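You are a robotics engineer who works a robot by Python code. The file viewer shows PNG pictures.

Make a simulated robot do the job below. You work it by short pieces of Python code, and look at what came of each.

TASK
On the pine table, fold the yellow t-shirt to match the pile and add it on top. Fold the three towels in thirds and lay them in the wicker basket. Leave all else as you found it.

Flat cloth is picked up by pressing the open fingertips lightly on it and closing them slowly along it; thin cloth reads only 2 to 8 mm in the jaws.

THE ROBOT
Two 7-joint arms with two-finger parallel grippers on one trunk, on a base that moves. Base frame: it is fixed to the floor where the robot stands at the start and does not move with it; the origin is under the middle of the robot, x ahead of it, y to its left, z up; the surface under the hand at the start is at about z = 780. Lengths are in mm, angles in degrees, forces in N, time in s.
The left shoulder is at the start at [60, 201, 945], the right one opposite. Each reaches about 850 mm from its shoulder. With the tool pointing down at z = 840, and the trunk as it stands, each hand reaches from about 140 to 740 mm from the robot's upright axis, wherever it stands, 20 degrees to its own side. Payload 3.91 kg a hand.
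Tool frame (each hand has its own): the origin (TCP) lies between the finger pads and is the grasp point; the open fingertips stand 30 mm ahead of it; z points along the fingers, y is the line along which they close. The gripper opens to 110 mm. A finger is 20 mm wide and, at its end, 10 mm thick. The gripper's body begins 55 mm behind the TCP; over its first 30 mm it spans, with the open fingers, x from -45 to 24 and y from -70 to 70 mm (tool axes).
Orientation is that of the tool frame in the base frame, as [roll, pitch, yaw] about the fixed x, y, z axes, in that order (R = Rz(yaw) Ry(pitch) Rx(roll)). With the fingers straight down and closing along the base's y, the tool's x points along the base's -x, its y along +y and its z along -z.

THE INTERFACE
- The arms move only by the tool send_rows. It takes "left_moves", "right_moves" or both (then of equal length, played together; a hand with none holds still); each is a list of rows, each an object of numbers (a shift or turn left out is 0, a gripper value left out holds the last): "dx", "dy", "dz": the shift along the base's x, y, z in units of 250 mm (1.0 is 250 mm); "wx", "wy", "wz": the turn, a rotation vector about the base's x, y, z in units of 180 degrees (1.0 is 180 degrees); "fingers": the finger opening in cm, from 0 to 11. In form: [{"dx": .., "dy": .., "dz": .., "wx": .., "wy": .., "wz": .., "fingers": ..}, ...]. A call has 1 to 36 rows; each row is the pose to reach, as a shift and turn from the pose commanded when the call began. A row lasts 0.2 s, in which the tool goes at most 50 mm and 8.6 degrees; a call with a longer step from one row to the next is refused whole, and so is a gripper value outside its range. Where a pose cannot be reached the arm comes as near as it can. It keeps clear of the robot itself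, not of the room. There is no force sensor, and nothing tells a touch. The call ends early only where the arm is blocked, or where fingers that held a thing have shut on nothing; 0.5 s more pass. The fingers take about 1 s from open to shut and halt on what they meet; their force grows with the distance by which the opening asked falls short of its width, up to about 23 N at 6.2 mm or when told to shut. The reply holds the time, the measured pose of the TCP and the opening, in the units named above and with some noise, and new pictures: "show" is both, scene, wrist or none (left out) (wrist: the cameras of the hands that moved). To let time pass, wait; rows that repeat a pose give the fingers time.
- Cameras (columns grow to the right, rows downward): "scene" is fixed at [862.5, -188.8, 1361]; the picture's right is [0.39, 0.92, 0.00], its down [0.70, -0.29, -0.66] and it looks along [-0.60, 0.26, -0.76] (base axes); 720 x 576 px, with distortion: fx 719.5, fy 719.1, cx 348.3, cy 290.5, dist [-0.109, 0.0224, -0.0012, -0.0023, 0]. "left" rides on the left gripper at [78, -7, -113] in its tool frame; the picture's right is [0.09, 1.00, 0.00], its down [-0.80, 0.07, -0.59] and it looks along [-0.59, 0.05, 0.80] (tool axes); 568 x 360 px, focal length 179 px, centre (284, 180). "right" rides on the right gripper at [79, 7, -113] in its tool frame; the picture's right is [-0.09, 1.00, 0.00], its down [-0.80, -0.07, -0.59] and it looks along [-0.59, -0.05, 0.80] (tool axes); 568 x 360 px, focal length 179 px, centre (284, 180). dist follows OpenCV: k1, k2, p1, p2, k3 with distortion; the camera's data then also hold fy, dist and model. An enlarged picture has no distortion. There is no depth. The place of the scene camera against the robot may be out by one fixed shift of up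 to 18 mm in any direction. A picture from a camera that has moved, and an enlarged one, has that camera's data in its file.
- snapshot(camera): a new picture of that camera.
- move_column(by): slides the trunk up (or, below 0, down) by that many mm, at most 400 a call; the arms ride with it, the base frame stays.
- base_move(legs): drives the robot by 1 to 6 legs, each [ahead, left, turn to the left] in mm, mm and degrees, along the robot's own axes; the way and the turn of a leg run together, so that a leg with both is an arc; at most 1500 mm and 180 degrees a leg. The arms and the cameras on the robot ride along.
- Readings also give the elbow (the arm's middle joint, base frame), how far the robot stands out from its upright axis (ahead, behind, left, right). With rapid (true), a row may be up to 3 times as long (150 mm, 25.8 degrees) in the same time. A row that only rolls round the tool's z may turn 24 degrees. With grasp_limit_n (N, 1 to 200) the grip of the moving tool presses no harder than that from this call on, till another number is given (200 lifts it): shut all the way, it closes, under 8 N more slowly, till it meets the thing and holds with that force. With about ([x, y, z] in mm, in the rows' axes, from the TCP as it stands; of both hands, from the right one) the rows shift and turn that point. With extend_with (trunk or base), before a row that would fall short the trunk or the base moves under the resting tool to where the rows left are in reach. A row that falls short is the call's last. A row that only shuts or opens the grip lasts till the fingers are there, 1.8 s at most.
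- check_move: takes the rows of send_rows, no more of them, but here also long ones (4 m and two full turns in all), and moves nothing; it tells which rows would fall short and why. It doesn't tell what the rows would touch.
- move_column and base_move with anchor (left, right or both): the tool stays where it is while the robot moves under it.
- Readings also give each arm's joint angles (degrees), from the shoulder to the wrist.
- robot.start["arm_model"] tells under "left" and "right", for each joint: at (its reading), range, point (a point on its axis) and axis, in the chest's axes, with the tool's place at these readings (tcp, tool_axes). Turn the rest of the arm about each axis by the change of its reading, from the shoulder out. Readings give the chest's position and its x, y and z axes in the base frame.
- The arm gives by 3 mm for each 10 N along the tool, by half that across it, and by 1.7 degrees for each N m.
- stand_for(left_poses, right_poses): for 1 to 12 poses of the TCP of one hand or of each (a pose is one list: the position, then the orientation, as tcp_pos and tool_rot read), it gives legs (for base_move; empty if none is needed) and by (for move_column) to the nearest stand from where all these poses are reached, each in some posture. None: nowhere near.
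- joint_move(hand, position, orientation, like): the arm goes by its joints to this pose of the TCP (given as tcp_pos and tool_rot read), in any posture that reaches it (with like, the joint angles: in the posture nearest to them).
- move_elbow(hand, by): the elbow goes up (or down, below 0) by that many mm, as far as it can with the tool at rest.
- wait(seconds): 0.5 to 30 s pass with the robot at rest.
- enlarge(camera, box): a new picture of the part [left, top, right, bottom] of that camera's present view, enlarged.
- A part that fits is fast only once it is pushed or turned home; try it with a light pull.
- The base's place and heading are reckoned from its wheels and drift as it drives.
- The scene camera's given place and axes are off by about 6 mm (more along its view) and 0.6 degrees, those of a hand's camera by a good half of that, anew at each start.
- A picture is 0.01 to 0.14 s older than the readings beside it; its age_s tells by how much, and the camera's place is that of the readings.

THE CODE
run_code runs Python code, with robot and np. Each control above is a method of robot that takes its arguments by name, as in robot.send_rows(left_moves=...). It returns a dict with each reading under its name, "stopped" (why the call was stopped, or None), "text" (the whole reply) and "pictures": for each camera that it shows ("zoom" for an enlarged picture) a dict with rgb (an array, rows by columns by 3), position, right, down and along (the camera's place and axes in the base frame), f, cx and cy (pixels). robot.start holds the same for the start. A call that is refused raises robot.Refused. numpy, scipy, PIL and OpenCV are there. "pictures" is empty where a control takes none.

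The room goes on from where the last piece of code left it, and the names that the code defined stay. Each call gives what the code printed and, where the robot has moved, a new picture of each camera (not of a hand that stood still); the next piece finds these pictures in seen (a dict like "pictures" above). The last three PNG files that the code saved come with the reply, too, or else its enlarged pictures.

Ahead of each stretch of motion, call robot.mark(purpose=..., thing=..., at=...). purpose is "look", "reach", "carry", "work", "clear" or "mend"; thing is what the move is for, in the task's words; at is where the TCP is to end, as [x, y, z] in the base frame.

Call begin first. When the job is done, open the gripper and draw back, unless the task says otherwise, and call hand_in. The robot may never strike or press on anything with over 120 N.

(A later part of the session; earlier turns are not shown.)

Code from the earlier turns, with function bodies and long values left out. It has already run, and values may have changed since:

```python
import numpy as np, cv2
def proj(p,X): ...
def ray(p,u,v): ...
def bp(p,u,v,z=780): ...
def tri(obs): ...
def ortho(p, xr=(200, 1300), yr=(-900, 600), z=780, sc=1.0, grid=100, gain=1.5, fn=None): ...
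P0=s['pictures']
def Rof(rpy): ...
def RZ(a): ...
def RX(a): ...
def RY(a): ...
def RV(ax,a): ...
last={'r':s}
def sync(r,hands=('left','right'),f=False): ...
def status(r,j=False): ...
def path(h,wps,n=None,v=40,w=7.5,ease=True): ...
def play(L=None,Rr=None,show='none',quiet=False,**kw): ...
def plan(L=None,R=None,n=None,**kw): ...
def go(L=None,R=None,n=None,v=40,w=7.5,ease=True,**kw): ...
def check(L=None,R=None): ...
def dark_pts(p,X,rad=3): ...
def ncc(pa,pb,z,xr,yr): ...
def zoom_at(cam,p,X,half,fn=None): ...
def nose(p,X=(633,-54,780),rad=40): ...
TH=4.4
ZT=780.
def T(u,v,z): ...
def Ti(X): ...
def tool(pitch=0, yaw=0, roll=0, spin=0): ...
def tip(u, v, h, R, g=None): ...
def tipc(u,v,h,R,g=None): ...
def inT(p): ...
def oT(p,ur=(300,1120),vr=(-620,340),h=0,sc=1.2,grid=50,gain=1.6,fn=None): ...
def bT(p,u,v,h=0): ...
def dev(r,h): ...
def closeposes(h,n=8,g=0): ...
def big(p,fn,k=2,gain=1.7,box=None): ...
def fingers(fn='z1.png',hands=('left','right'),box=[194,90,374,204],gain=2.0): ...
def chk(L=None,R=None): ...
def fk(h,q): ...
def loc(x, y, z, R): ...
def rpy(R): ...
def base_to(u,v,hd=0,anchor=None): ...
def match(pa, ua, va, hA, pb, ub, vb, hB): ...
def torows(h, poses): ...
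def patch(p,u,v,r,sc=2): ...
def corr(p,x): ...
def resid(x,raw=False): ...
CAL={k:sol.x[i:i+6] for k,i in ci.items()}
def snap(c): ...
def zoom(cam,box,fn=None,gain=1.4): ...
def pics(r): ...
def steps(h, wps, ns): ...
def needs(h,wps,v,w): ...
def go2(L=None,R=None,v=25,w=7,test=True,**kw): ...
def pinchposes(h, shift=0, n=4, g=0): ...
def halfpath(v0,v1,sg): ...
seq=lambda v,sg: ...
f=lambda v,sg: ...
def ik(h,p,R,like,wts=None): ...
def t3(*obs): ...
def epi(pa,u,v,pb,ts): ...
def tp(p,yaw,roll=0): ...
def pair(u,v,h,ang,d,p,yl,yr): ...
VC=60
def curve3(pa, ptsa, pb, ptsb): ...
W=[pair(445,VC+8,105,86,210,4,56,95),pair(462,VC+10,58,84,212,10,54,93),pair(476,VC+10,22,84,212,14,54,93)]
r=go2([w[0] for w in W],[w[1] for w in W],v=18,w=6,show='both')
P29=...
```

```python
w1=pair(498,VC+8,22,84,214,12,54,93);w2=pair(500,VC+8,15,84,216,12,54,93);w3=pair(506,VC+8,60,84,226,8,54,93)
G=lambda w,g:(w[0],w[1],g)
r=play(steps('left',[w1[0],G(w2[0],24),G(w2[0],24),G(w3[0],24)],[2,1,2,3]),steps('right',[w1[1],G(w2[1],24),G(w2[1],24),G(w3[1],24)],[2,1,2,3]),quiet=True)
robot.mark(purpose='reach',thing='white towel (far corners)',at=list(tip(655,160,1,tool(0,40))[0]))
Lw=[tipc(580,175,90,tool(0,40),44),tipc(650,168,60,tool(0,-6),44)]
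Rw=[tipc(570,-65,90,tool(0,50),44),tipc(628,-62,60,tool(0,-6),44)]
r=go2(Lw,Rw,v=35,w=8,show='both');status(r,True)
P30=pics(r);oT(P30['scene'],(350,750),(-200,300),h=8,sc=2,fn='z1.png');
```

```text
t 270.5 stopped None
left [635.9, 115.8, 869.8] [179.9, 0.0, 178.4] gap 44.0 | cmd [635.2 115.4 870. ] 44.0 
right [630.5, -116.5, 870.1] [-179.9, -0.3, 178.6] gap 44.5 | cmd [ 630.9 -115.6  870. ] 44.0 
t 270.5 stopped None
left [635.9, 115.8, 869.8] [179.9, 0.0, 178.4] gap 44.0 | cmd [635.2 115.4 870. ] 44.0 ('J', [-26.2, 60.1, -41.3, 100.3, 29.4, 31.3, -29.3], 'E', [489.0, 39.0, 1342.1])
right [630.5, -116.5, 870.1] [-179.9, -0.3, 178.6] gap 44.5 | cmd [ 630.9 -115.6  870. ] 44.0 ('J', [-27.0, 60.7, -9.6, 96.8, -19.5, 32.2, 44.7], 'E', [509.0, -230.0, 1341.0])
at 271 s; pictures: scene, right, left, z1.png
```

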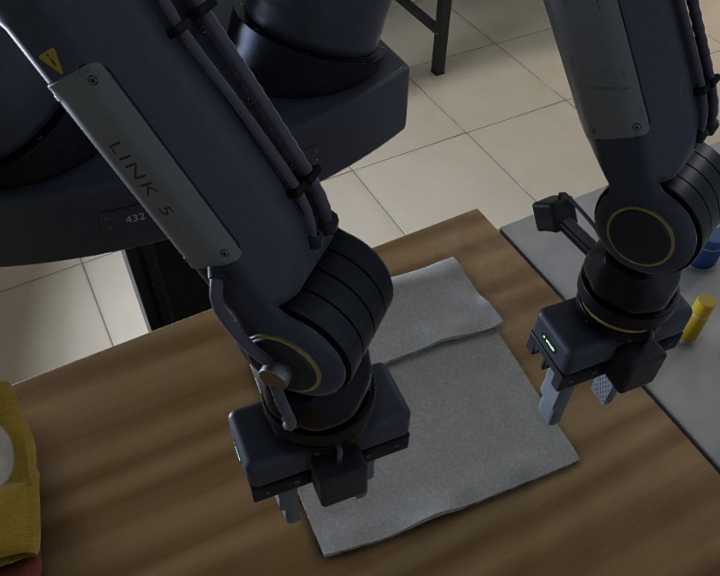

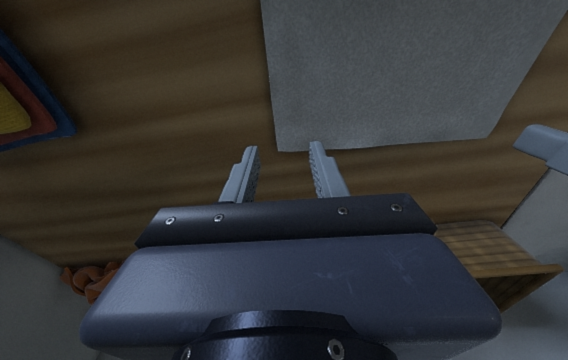

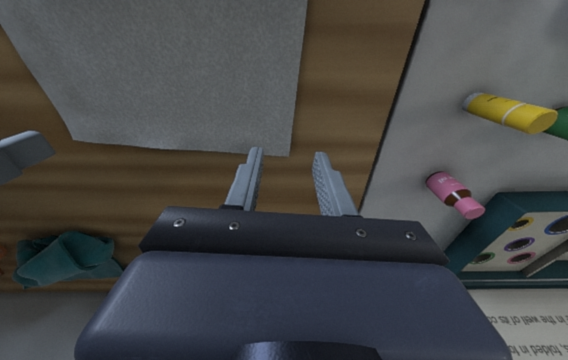

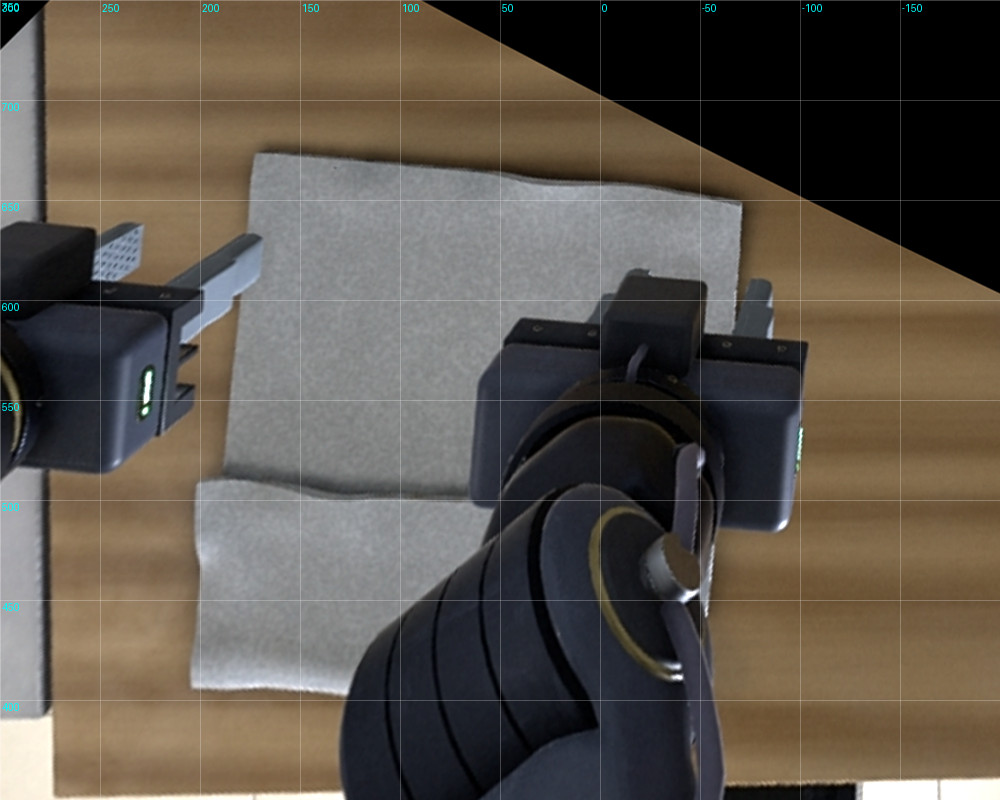

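```python
def edgepose(u,v,h,out,yaw,tilt,g=None):
    # fingers close along the heading 'out' (pointing off the cloth); the outer finger is lower by the tilt
    n=np.array([np.cos(np.radians(out+TH)),np.sin(np.radians(out+TH)),0]);ax=np.cross([0,0,1],n)
    return tipc(u,v,h,RV(ax,tilt)*tool(0,yaw),g)
print('corners',bT(P30['left'],290,156,3),bT(P30['right'],276,151,3),bT(P30['left'],75,140,3),bT(P30['right'],488,137,3))
eL=lambda d,h,g=None:edgepose(671+d,150-0.1*d,h,-6,-96,3,g);eR=lambda d,h,g=None:edgepose(650+d,-46-0.1*d,h,-6,84,3,g)
r=go2([eL(-13,30,38),eL(-13,1.2,38)],[eR(-13,30,38),eR(-13,1.2,38)],v=15,w=8.4,quiet=True);print(dev(r,'left'),dev(r,'right'))
fingers('z2.png')
r=play(steps('left',[eL(-27,1.2,0),eL(-27,1.2,0)],[4,1]),steps('right',[eR(-27,1.2,0),eR(-27,1.2,0)],[4,1]));print(dev(r,'left'),dev(r,'right'))
fingers()
```

```text
corners [679.  174.5 783. ] [651.8 -75.7 783. ] [653.1 -77.6 783. ] [679.4 175.7 783. ]
[0.7 0.3 2.5] [-1.  -0.1  2. ]
t 275.4 stopped None
left [633.3, 99.4, 813.3] [-177.2, 0.0, 88.4] gap 5.0 | cmd [632.   99.6 811.2] 0.0 
right [626.0, -97.1, 813.1] [177.2, 0.0, -91.3] gap 4.5 | cmd [626.1 -97.4 811.2] 0.0 
[ 1.3 -0.2  2.1] [-0.1  0.3  1.9]
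at 275 s; pictures: scene, right, left, z2.png, z1.png
```

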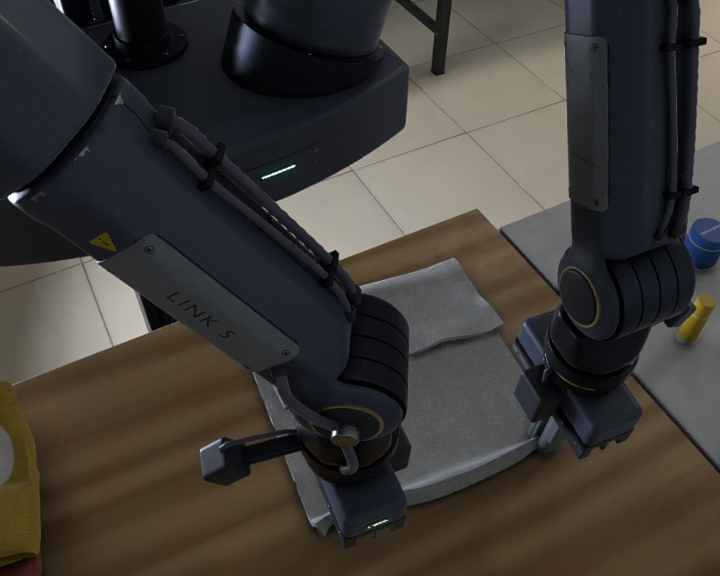

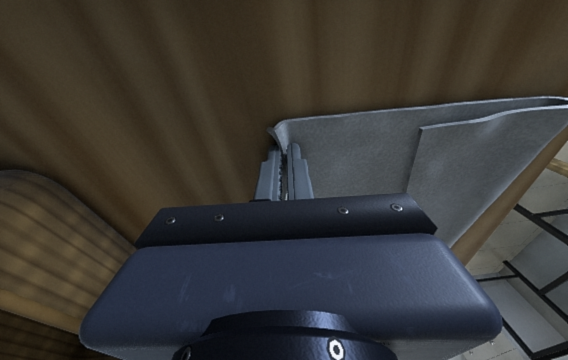

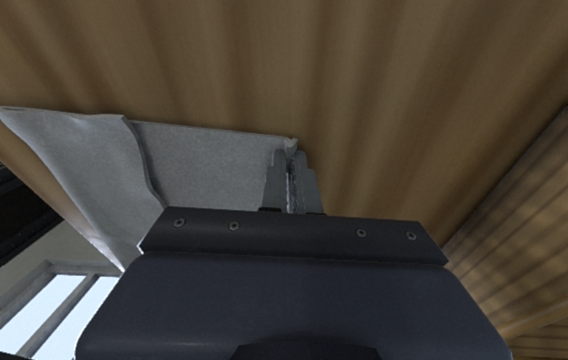

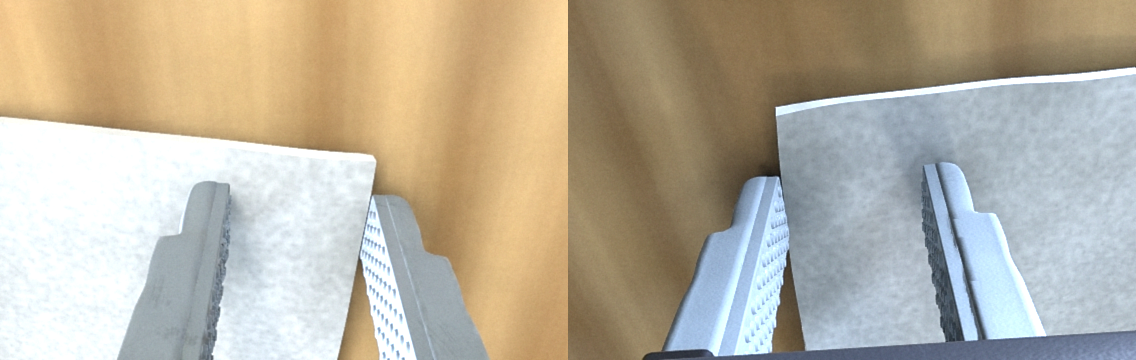

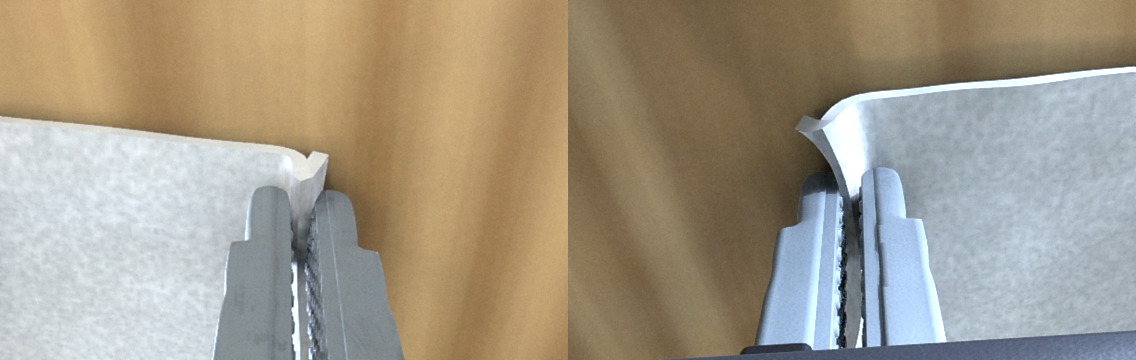

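```python
Bs=np.stack([P0['scene'][k] for k in('right','down','along')],1)
CAL0={k:v.copy() for k,v in CAL.items()}
def scene_shift(du,dv): CAL['scene']=CAL0['scene'].copy();CAL['scene'][:3]+=Bs.T@RZ(TH).apply([du,dv,0])
scene_shift(5,-2)
robot.mark(purpose='work',thing='white towel (fold second third)',at=list(tipc(520,165,26,tool(0,-90))[0]))
r=go2([tipc(650,154,10,tool(0,-95)),tipc(718,166,12,tool(0,-92))],[tipc(631,-42,10,tool(0,85)),tipc(712,-31,12,tool(0,88))],v=20,show='both')
P31=pics(r);oT(P31['scene'],(400,780),(-200,300),h=10,sc=2,fn='z1.png');oT(P31['left'],(400,780),(-200,300),h=10,sc=2,fn='z2.png');oT(P31['right'],(400,780),(-200,300),h=10,sc=2,fn='z3.png');
```

```text
t 277.2 stopped None
left [703.4, 119.1, 821.6] [179.9, 0.3, 92.3] gap 4.8 | cmd [703.1 118.6 822. ] 0.0 
right [711.1, -78.4, 822.1] [-180.0, 0.0, -87.5] gap 4.5 | cmd [712.3 -78.3 822. ] 0.0
at 277 s; pictures: scene, right, left, z1.png, z2.png, z3.png
```

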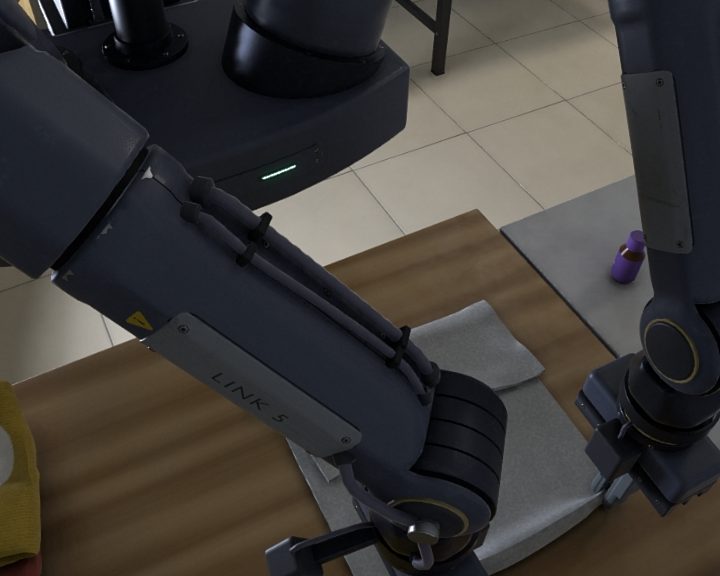

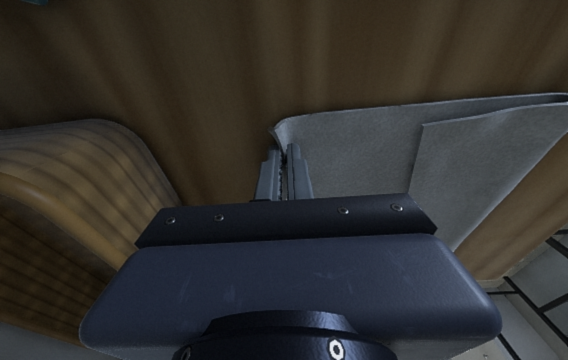

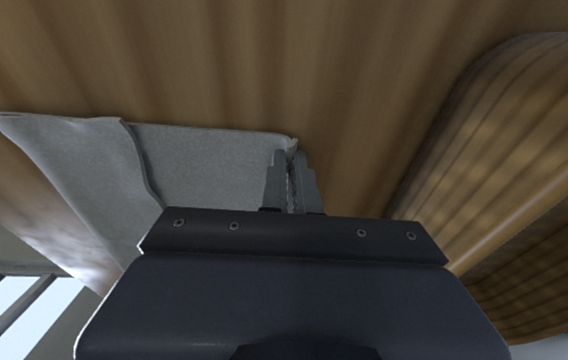

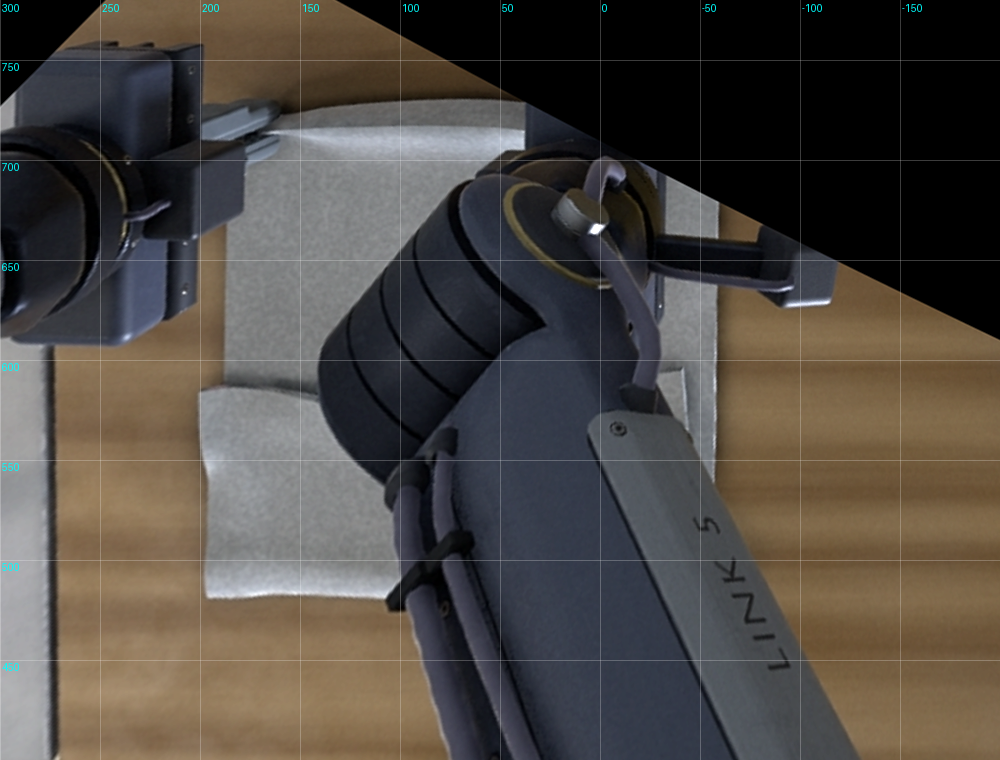

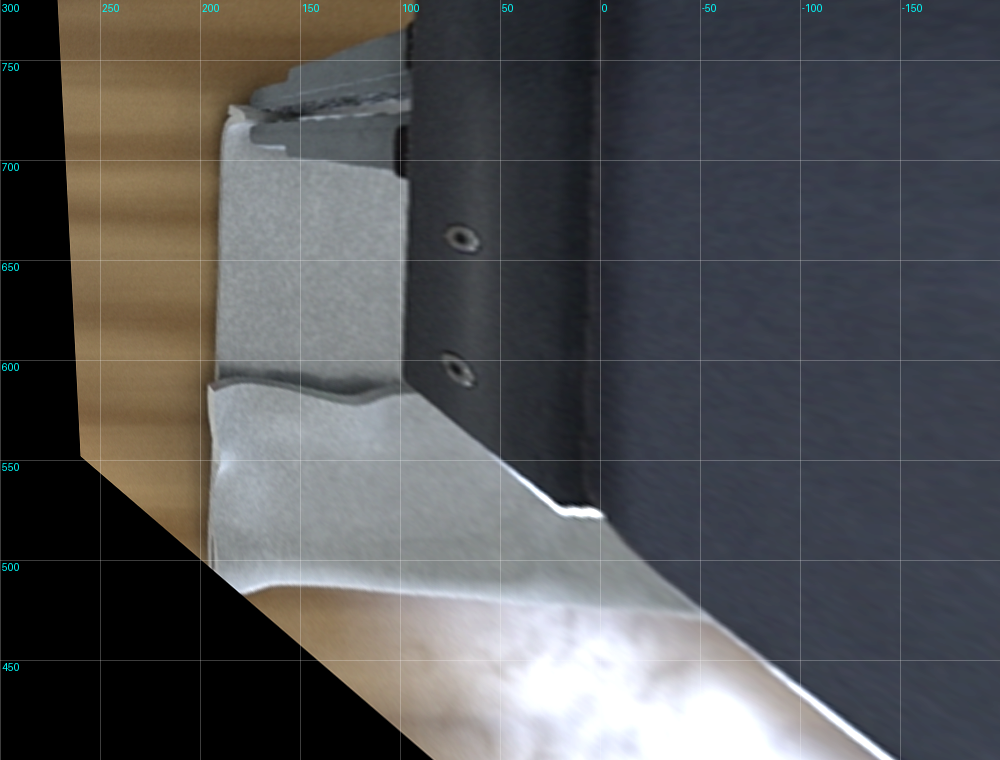

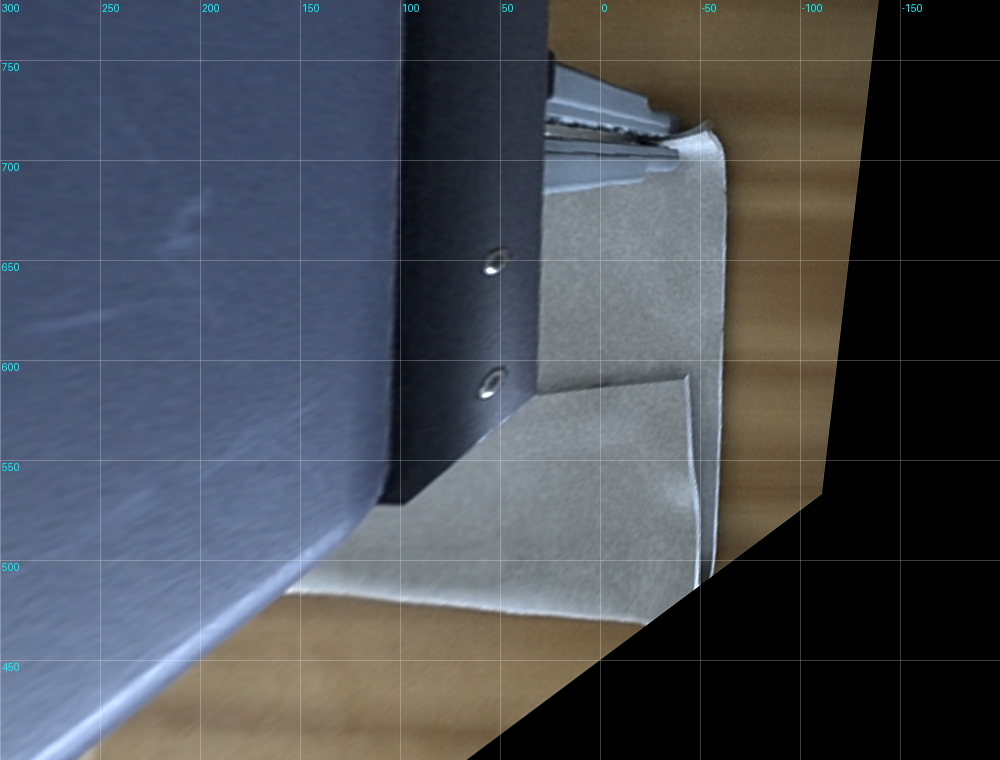

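```python
W=[(692,58,4),(628,88,12),(562,70,20),(522,38,25),(510,26,26)]
Lw=[tipc(u+4,166+1.2*i,h,tp(p,-92)) for i,(u,h,p) in enumerate(W)];Rw=[tipc(u-3-0.8*i,-31+1.0*i,h,tp(p,88)) for i,(u,h,p) in enumerate(W)]
r=go2(Lw,Rw,v=22,show='both');status(r,True)
P32=pics(r);oT(P32['scene'],(400,780),(-200,300),h=12,sc=2,fn='z1.png');zoom('scene',[250,260,620,556],'z2.png',2.0);
```

```text
t 281.1 stopped None
left [486.8, 107.6, 832.8] [154.1, -0.7, 92.8] gap 4.8 | cmd [486.3 106.7 833. ] 0.0 
right [490.5, -90.6, 832.8] [-154.2, 0.7, -87.3] gap 4.5 | cmd [491.3 -91.3 833. ] 0.0 
t 281.1 stopped None
left [486.8, 107.6, 832.8] [154.1, -0.7, 92.8] gap 4.8 | cmd [486.3 106.7 833. ] 0.0 ('J', [-17.5, 65.4, -29.9, 142.0, -6.1, -49.0, -81.3], 'E', [517.0, 67.0, 1303.0])
right [490.5, -90.6, 832.8] [-154.2, 0.7, -87.3] gap 4.5 | cmd [491.3 -91.3 833. ] 0.0 ('J', [-92.7, 91.4, -43.2, 126.8, -42.7, -24.0, 30.6], 'E', [213.0, -1.0, 1247.0])
at 281 s; pictures: scene, right, left, z1.png, z2.png
```

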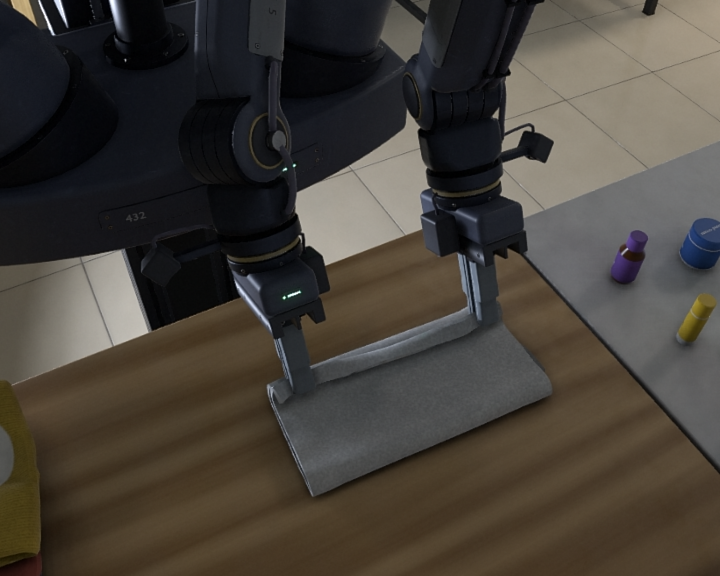

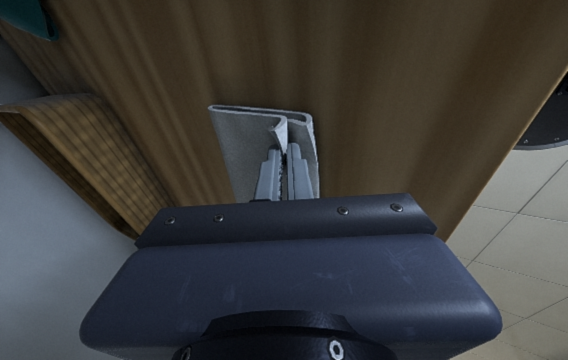

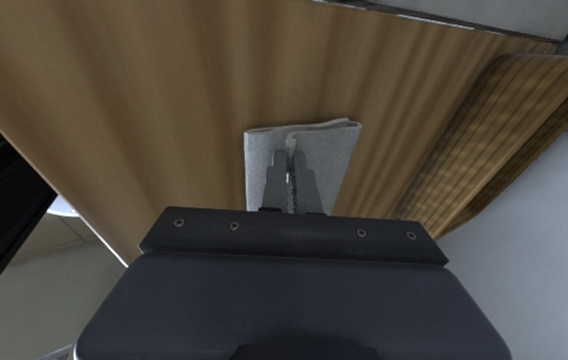

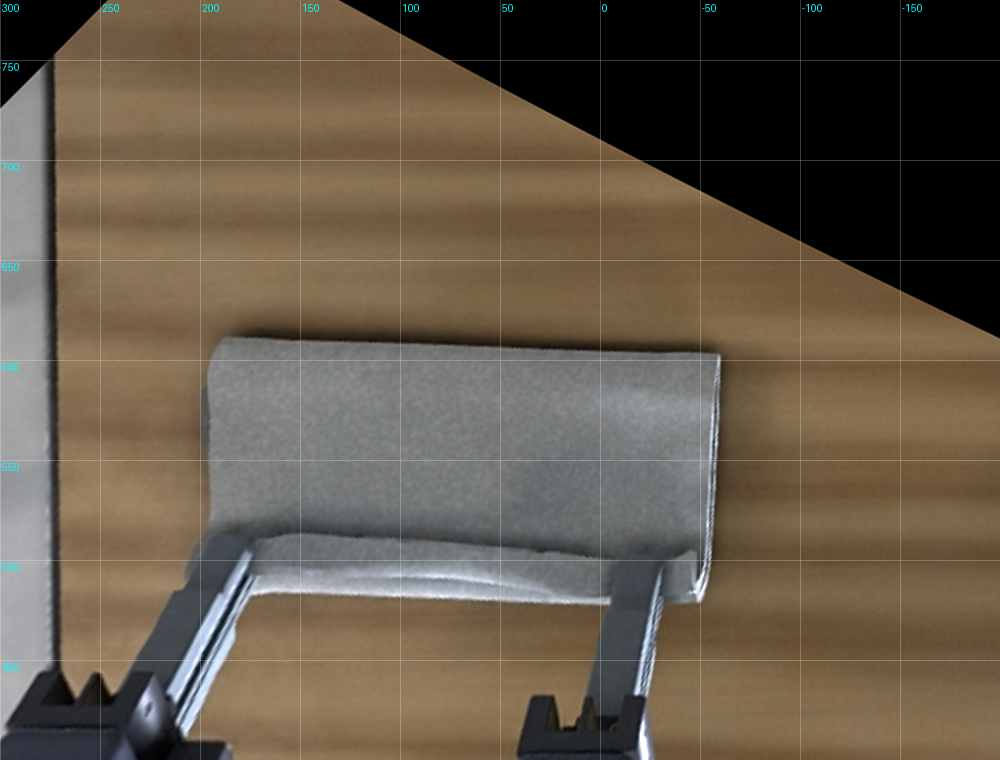

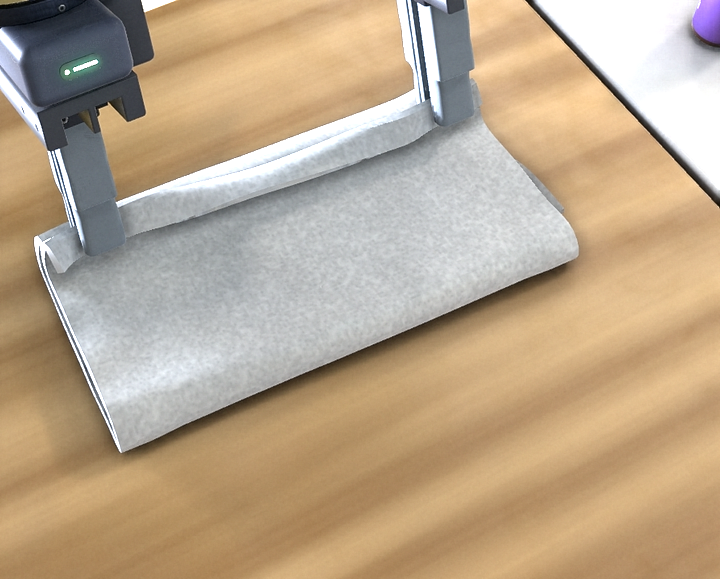

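```python
f=lambda du,v,y:[tipc(530+du,v,50,tp(22,y)),tipc(545+du,v,48,tp(20,y)),tipc(536+du,v,26,tp(20,y))]
r=go2(f(4,171,-92),f(-6,-27,88),v=14,show='scene')
oT(pics(r)['scene'],(400,780),(-200,300),h=12,sc=2,fn='z1.png');
```

```text
t 282.9 stopped None
left [515.2, 109.1, 834.0] [159.9, -0.8, 92.6] gap 4.8 | cmd [515.1 109.1 834.2] 0.0 
right [519.6, -89.3, 834.8] [-159.9, 0.7, -87.4] gap 4.2 | cmd [520.3 -89.  834.2] 0.0
at 283 s; pictures: scene, right, left, z1.png
```

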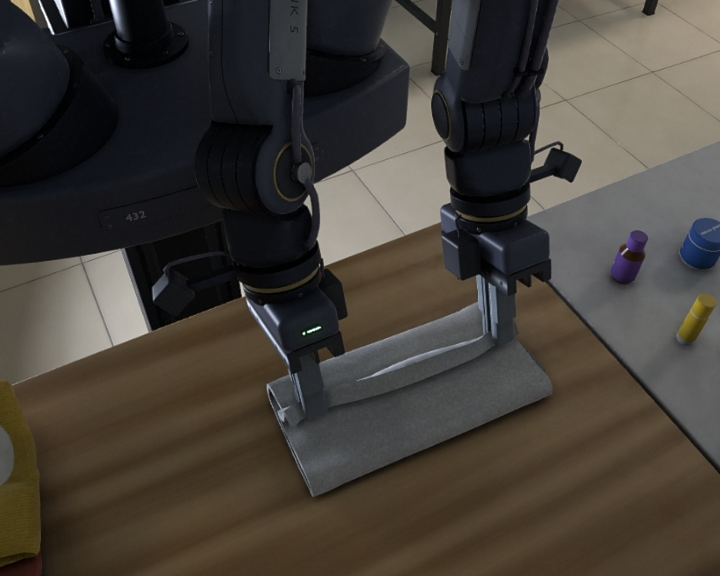

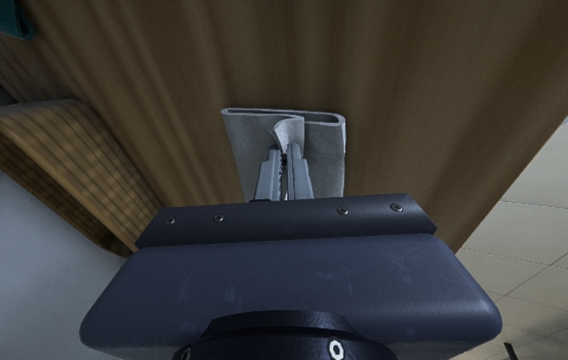

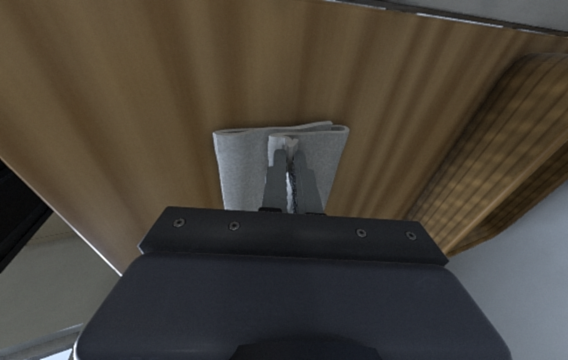

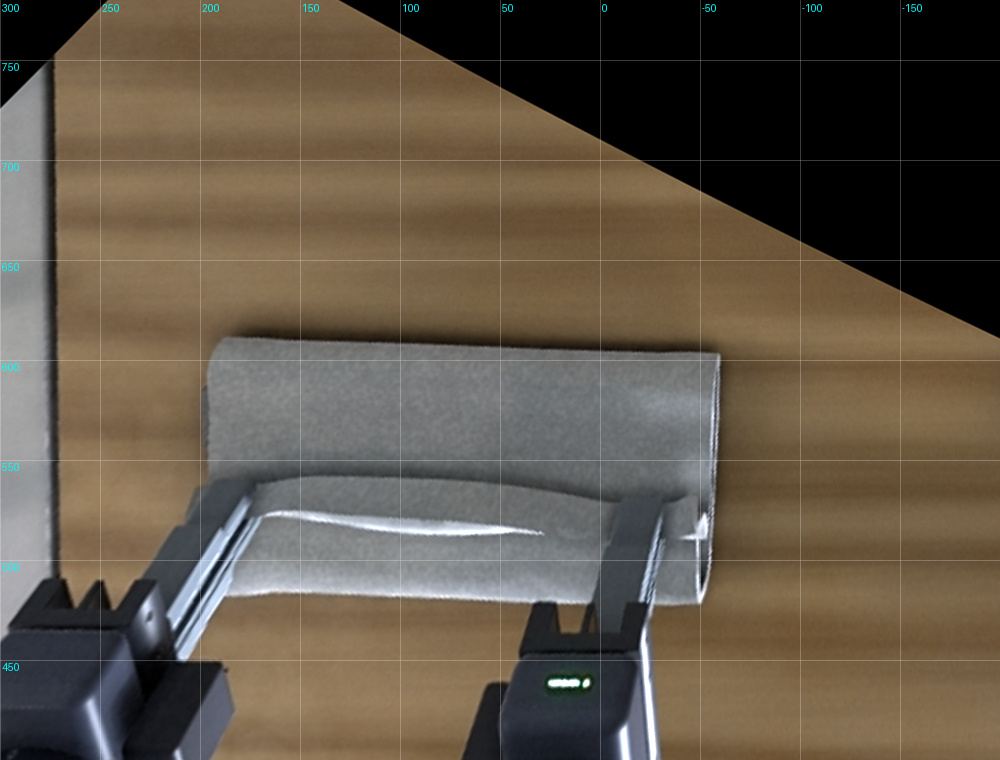

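```python
robot.mark(purpose='mend',thing='white towel (set the second crease)',at=list(tipc(536,171,26,tp(26,-92))[0]))
f=lambda du,v,y:[tipc(570+du,v,72,tp(16,y)),tipc(632+du,v,94,tp(14,y)),tipc(585+du,v,80,tp(20,y)),tipc(548+du,v,48,tp(25,y)),tipc(531+du,v,25,tp(27,y))]
r=go2(f(5,171,-92),f(-6,-27,88),v=20,show='scene')
oT(pics(r)['scene'],(400,780),(-200,300),h=12,sc=2,fn='z1.png');
```

```text
t 286.6 stopped None
left [508.3, 108.9, 831.1] [153.2, -1.0, 92.6] gap 4.8 | cmd [507.7 108.6 831.7] 0.0 
right [510.9, -90.0, 832.2] [-153.2, 1.0, -87.3] gap 4.2 | cmd [511.9 -89.7 831.7] 0.0
at 287 s; pictures: scene, right, left, z1.png
```

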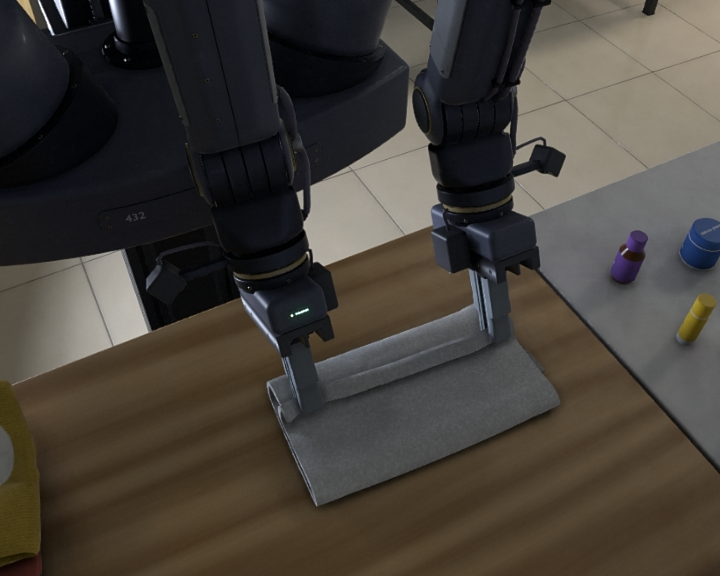

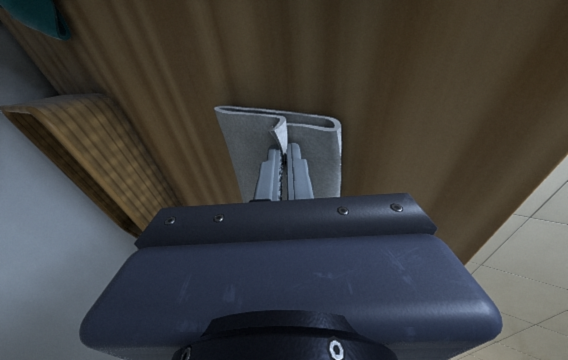

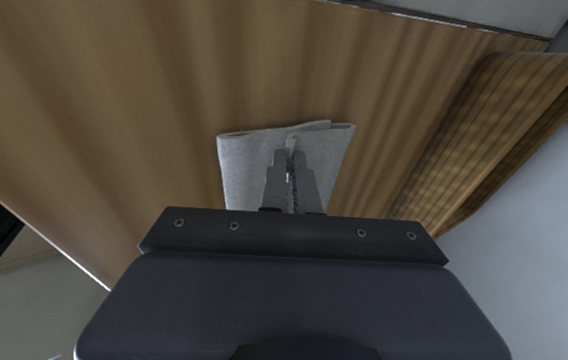

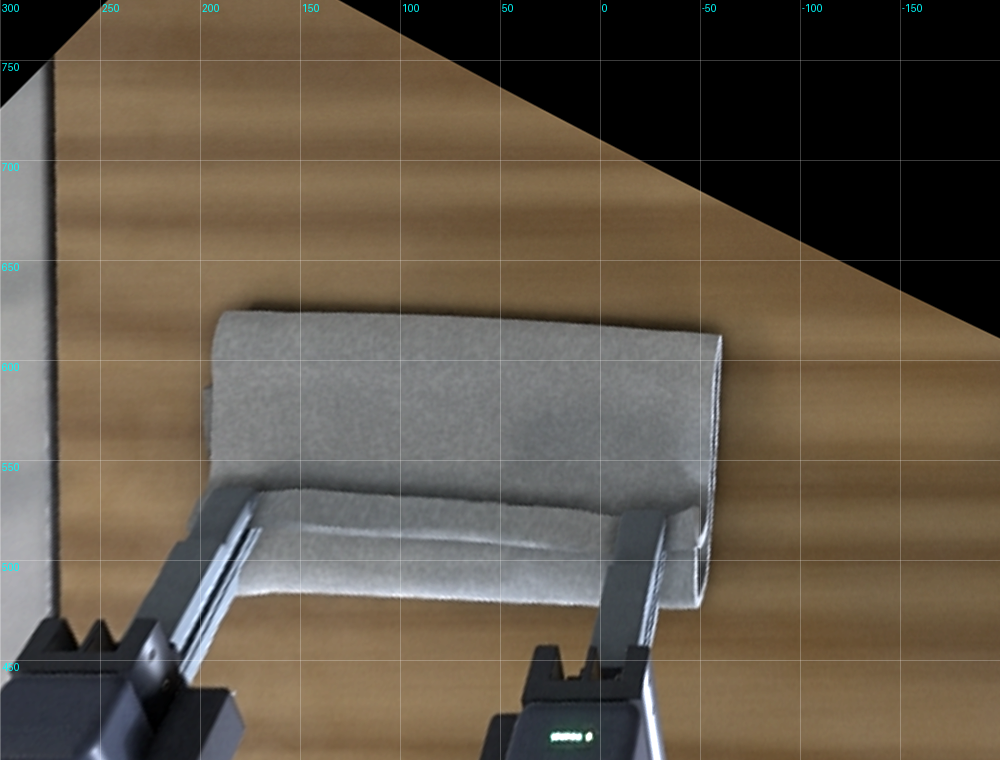

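```python
robot.mark(purpose='clear',thing='white towel',at=list(tipc(505,171,60,tp(15,-85))[0]))
f=lambda du,v,y:[tipc(522+du,v,26,tp(24,y),24),tipc(516+du,v,27,tp(22,y),24),tipc(498+du,v,36,tp(18,y),24),tipc(498+du,v,62,tp(14,y),24)]
r=play(steps('left',f(5,171,-92),[1,2,2,2]),steps('right',f(-6,-27,88),[1,2,2,2]),quiet=True)
robot.mark(purpose='reach',thing='white towel (packet ends)',at=list(tip(556,180,6,tool(16,0,-11))[0]))
Lw=[tipc(530,185,85,tp(12,-45,-5),44),tipc(548,184,60,tool(16,-2,-11),44)];Rw=[tipc(522,-42,85,tp(12,45,5),44),tipc(540,-44,60,tool(16,-2,11),44)]
r=go2(Lw,Rw,v=30,w=8.4,show='both');status(r,True)
P33=pics(r);oT(P33['scene'],(400,780),(-200,300),h=12,sc=2,fn='z1.png');oT(P33['left'],(440,680),(-100,260),h=12,sc=2.5,fn='z2.png');oT(P33['right'],(440,680),(-100,260),h=12,sc=2.5,fn='z3.png');
```

```text
t 291.6 stopped None
left [524.5, 129.2, 868.2] [-168.5, 15.7, -174.2] gap 43.8 | cmd [523.8 128.7 868.3] 44.0 
right [533.5, -110.3, 868.6] [168.8, 15.4, 179.4] gap 44.2 | cmd [ 533.8 -110.3  868.3] 44.0 
t 291.6 stopped None
left [524.5, 129.2, 868.2] [-168.5, 15.7, -174.2] gap 43.8 | cmd [523.8 128.7 868.3] 44.0 ('J', [18.6, 40.3, -0.3, 131.7, 15.3, -10.1, -37.1], 'E', [417.0, 252.0, 1358.0])
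right [533.5, -110.3, 868.6] [168.8, 15.4, 179.4] gap 44.2 | cmd [ 533.8 -110.3  868.3] 44.0 ('J', [-58.1, 65.2, -34.3, 126.8, -44.7, -18.3, 88.0], 'E', [399.0, -111.0, 1363.0])
at 292 s; pictures: scene, right, left, z1.png, z2.png, z3.png
```

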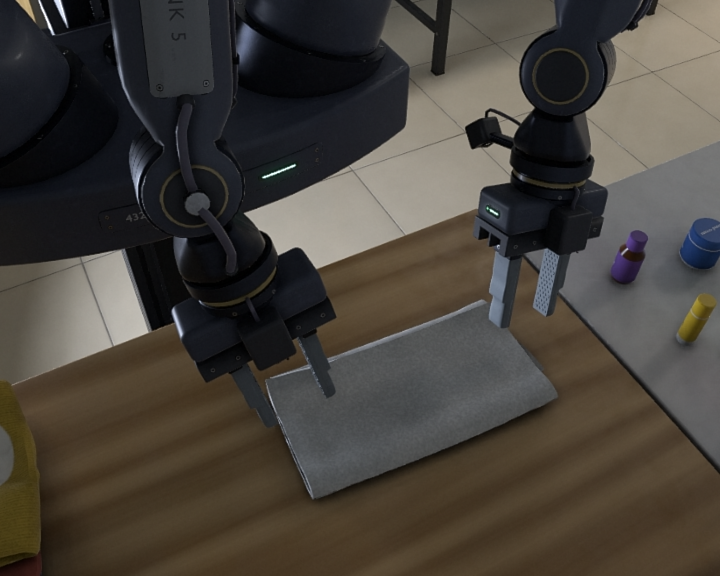

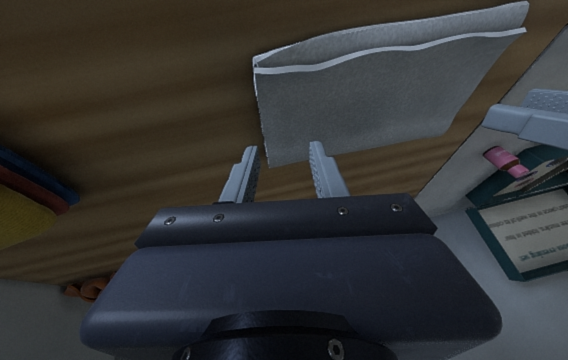

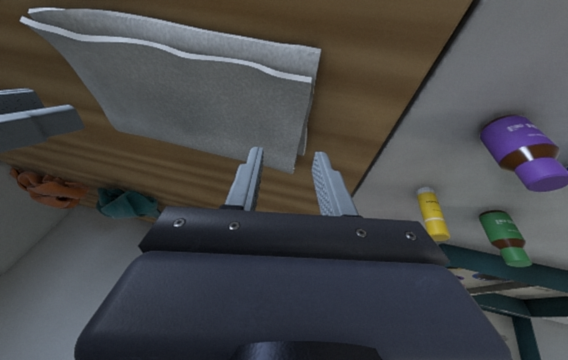

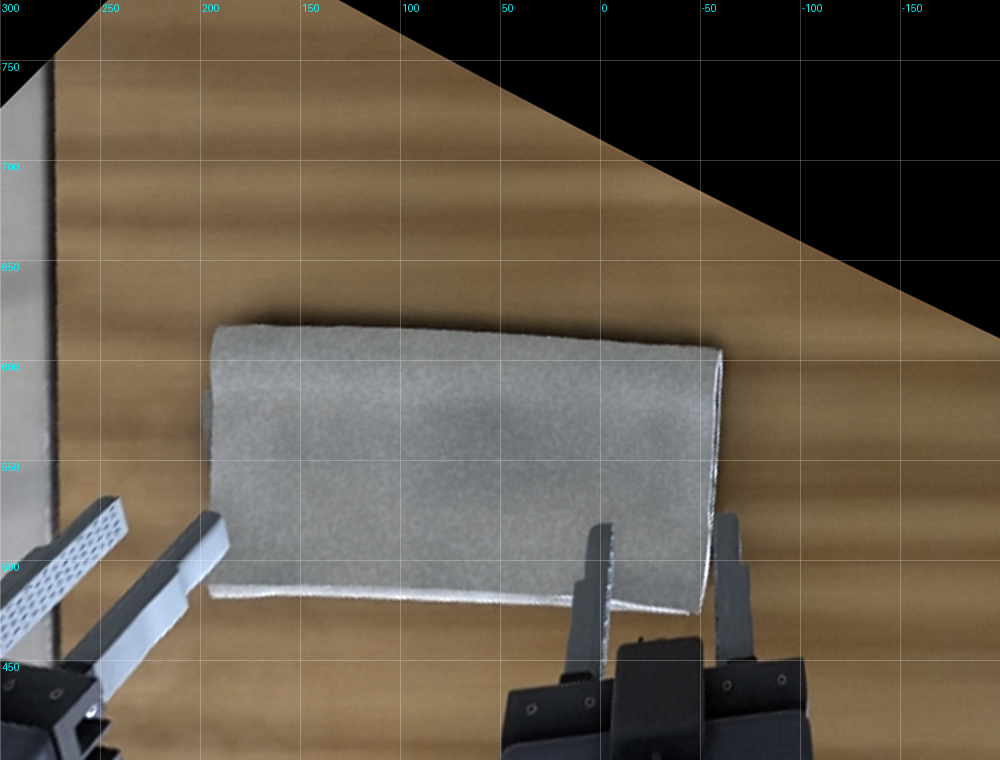

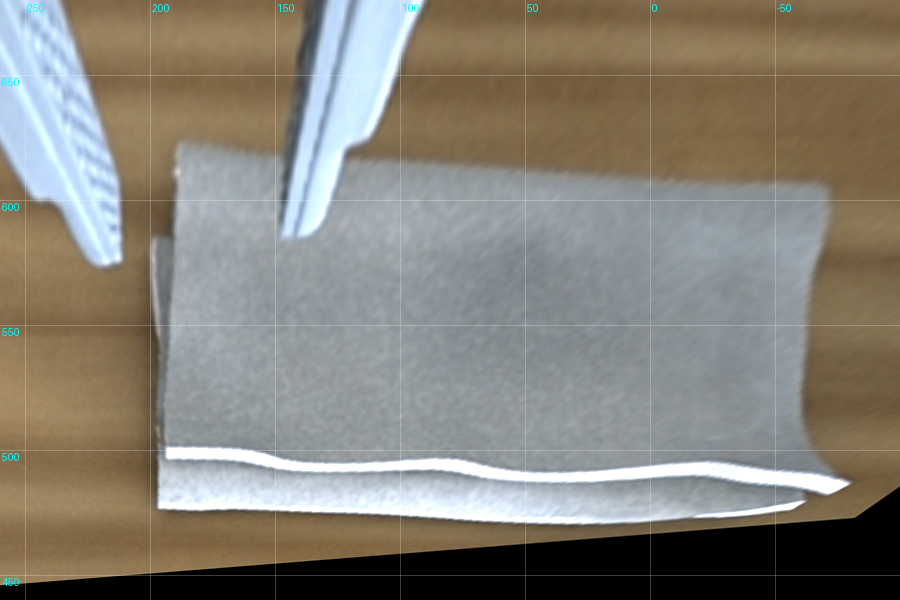

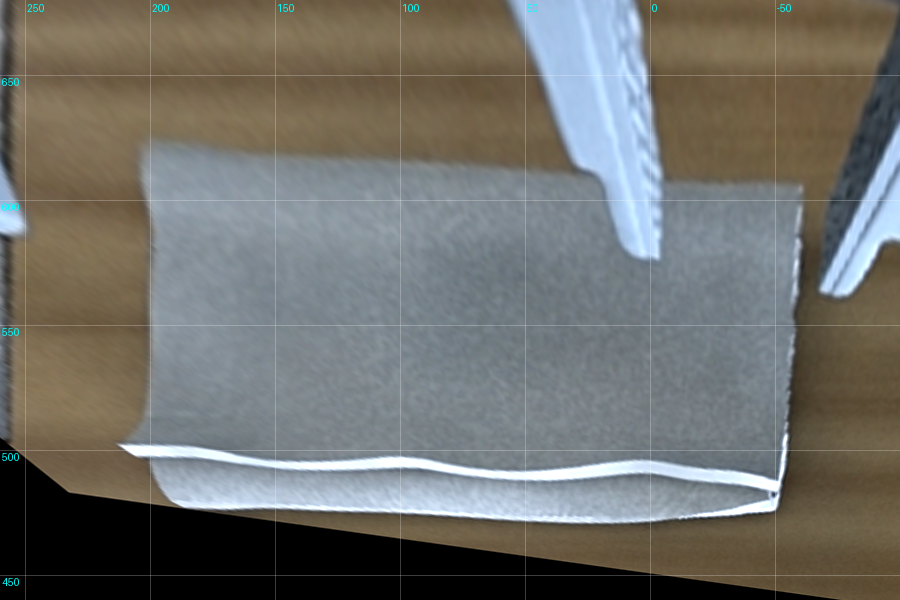

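```python
gL=lambda d,h,g=None:tip(553,181-d,h,tool(16,-2,-11),g);gR=lambda d,h,g=None:tip(544,-39+d,h,tool(16,-2,11),g)
r=go2([gL(0,5)],[gR(0,5)],v=14,quiet=True);print(dev(r,'left'),dev(r,'right'))
r=play(steps('left',[gL(12,6,0),gL(12,6,0)],[4,1]),steps('right',[gR(12,6,0),gR(12,6,0)],[4,1]));print(dev(r,'left'),dev(r,'right'))
fingers()
```

```text
[-0.3  1.1  1.3] [-0.9 -0.   0.7]
t 294.9 stopped None
left [530.3, 114.4, 817.8] [-168.2, 15.7, -174.7] gap 8.5 | cmd [529.9 114.1 816.5] 0.0 
right [536.0, -91.3, 818.1] [168.4, 15.6, 179.3] gap 8.0 | cmd [536.4 -93.  816.5] 0.0 
[0.4 0.3 1.3] [-0.4  1.7  1.6]
at 295 s; pictures: scene, right, left, z1.png
```

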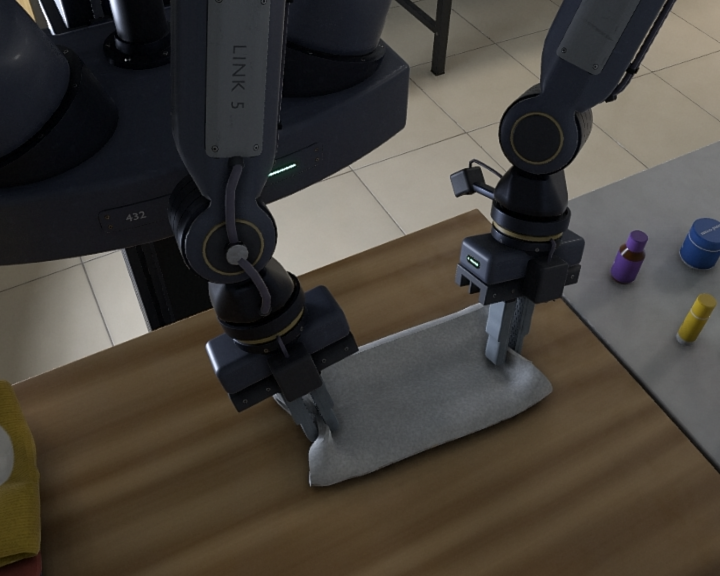

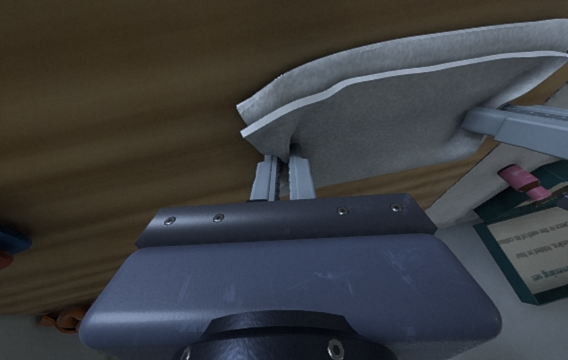

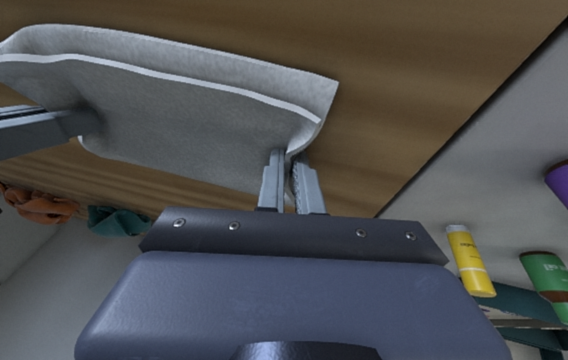

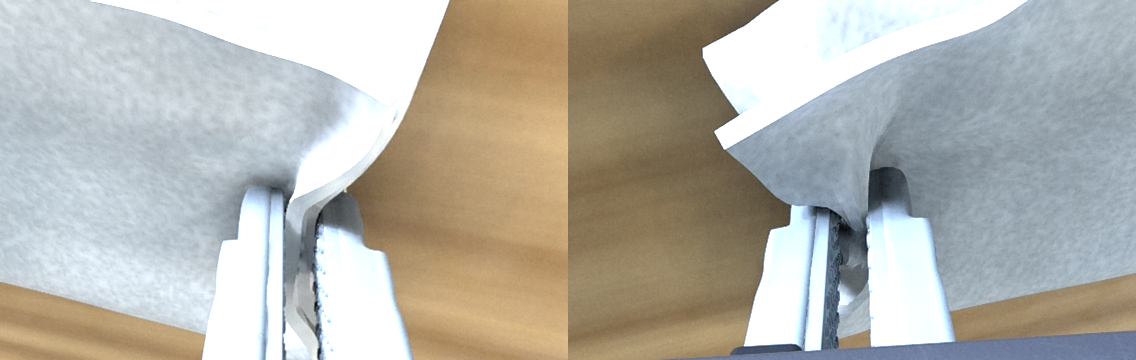

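```python
status(last['r'],True)
import inspect
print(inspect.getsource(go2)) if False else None
s=snap('scene'); l=snap('left'); rr=snap('right')
from PIL import Image
Image.fromarray(s['rgb']).save('s.png'); Image.fromarray(l['rgb']).save('l.png'); Image.fromarray(rr['rgb']).save('r.png')
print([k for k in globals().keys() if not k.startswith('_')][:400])
```

```text
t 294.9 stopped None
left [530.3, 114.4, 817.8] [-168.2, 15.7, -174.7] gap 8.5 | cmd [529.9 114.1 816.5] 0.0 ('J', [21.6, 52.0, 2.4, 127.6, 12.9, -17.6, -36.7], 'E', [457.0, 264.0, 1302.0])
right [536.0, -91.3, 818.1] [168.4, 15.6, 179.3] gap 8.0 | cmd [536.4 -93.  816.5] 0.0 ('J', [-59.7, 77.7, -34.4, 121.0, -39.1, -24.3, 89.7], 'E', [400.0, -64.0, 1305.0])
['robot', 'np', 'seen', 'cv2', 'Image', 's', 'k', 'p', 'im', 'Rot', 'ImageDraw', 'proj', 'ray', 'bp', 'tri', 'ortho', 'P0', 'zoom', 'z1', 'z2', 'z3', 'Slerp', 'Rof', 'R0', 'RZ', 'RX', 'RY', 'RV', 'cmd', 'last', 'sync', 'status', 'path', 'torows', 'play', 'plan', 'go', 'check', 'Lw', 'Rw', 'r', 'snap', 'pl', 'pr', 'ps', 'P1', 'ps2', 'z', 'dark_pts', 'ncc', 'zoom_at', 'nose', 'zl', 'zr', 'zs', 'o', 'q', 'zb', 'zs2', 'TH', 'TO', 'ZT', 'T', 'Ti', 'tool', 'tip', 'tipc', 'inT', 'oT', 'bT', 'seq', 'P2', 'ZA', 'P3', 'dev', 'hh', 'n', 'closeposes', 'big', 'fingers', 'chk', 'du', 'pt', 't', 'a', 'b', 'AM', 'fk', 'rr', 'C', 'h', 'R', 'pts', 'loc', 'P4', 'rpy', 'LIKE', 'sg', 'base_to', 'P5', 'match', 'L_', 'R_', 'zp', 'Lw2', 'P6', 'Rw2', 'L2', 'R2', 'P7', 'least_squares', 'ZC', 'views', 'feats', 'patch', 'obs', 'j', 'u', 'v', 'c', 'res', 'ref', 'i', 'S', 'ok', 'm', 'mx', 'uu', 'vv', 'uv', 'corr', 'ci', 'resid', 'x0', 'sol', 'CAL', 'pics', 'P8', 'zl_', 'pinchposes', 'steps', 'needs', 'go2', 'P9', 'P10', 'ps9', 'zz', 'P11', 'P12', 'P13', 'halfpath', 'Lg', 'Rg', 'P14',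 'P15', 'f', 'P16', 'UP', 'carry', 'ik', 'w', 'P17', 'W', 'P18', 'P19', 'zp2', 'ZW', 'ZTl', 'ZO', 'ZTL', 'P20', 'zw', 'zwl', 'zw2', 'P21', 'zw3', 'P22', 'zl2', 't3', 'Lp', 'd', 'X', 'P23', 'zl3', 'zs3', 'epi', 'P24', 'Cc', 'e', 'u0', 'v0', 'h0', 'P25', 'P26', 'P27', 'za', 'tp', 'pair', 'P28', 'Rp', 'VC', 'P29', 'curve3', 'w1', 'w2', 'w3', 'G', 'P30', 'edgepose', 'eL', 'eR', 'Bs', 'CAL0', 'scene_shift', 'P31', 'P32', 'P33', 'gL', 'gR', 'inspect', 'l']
at 295 s; pictures: s.png, l.png, r.png
```

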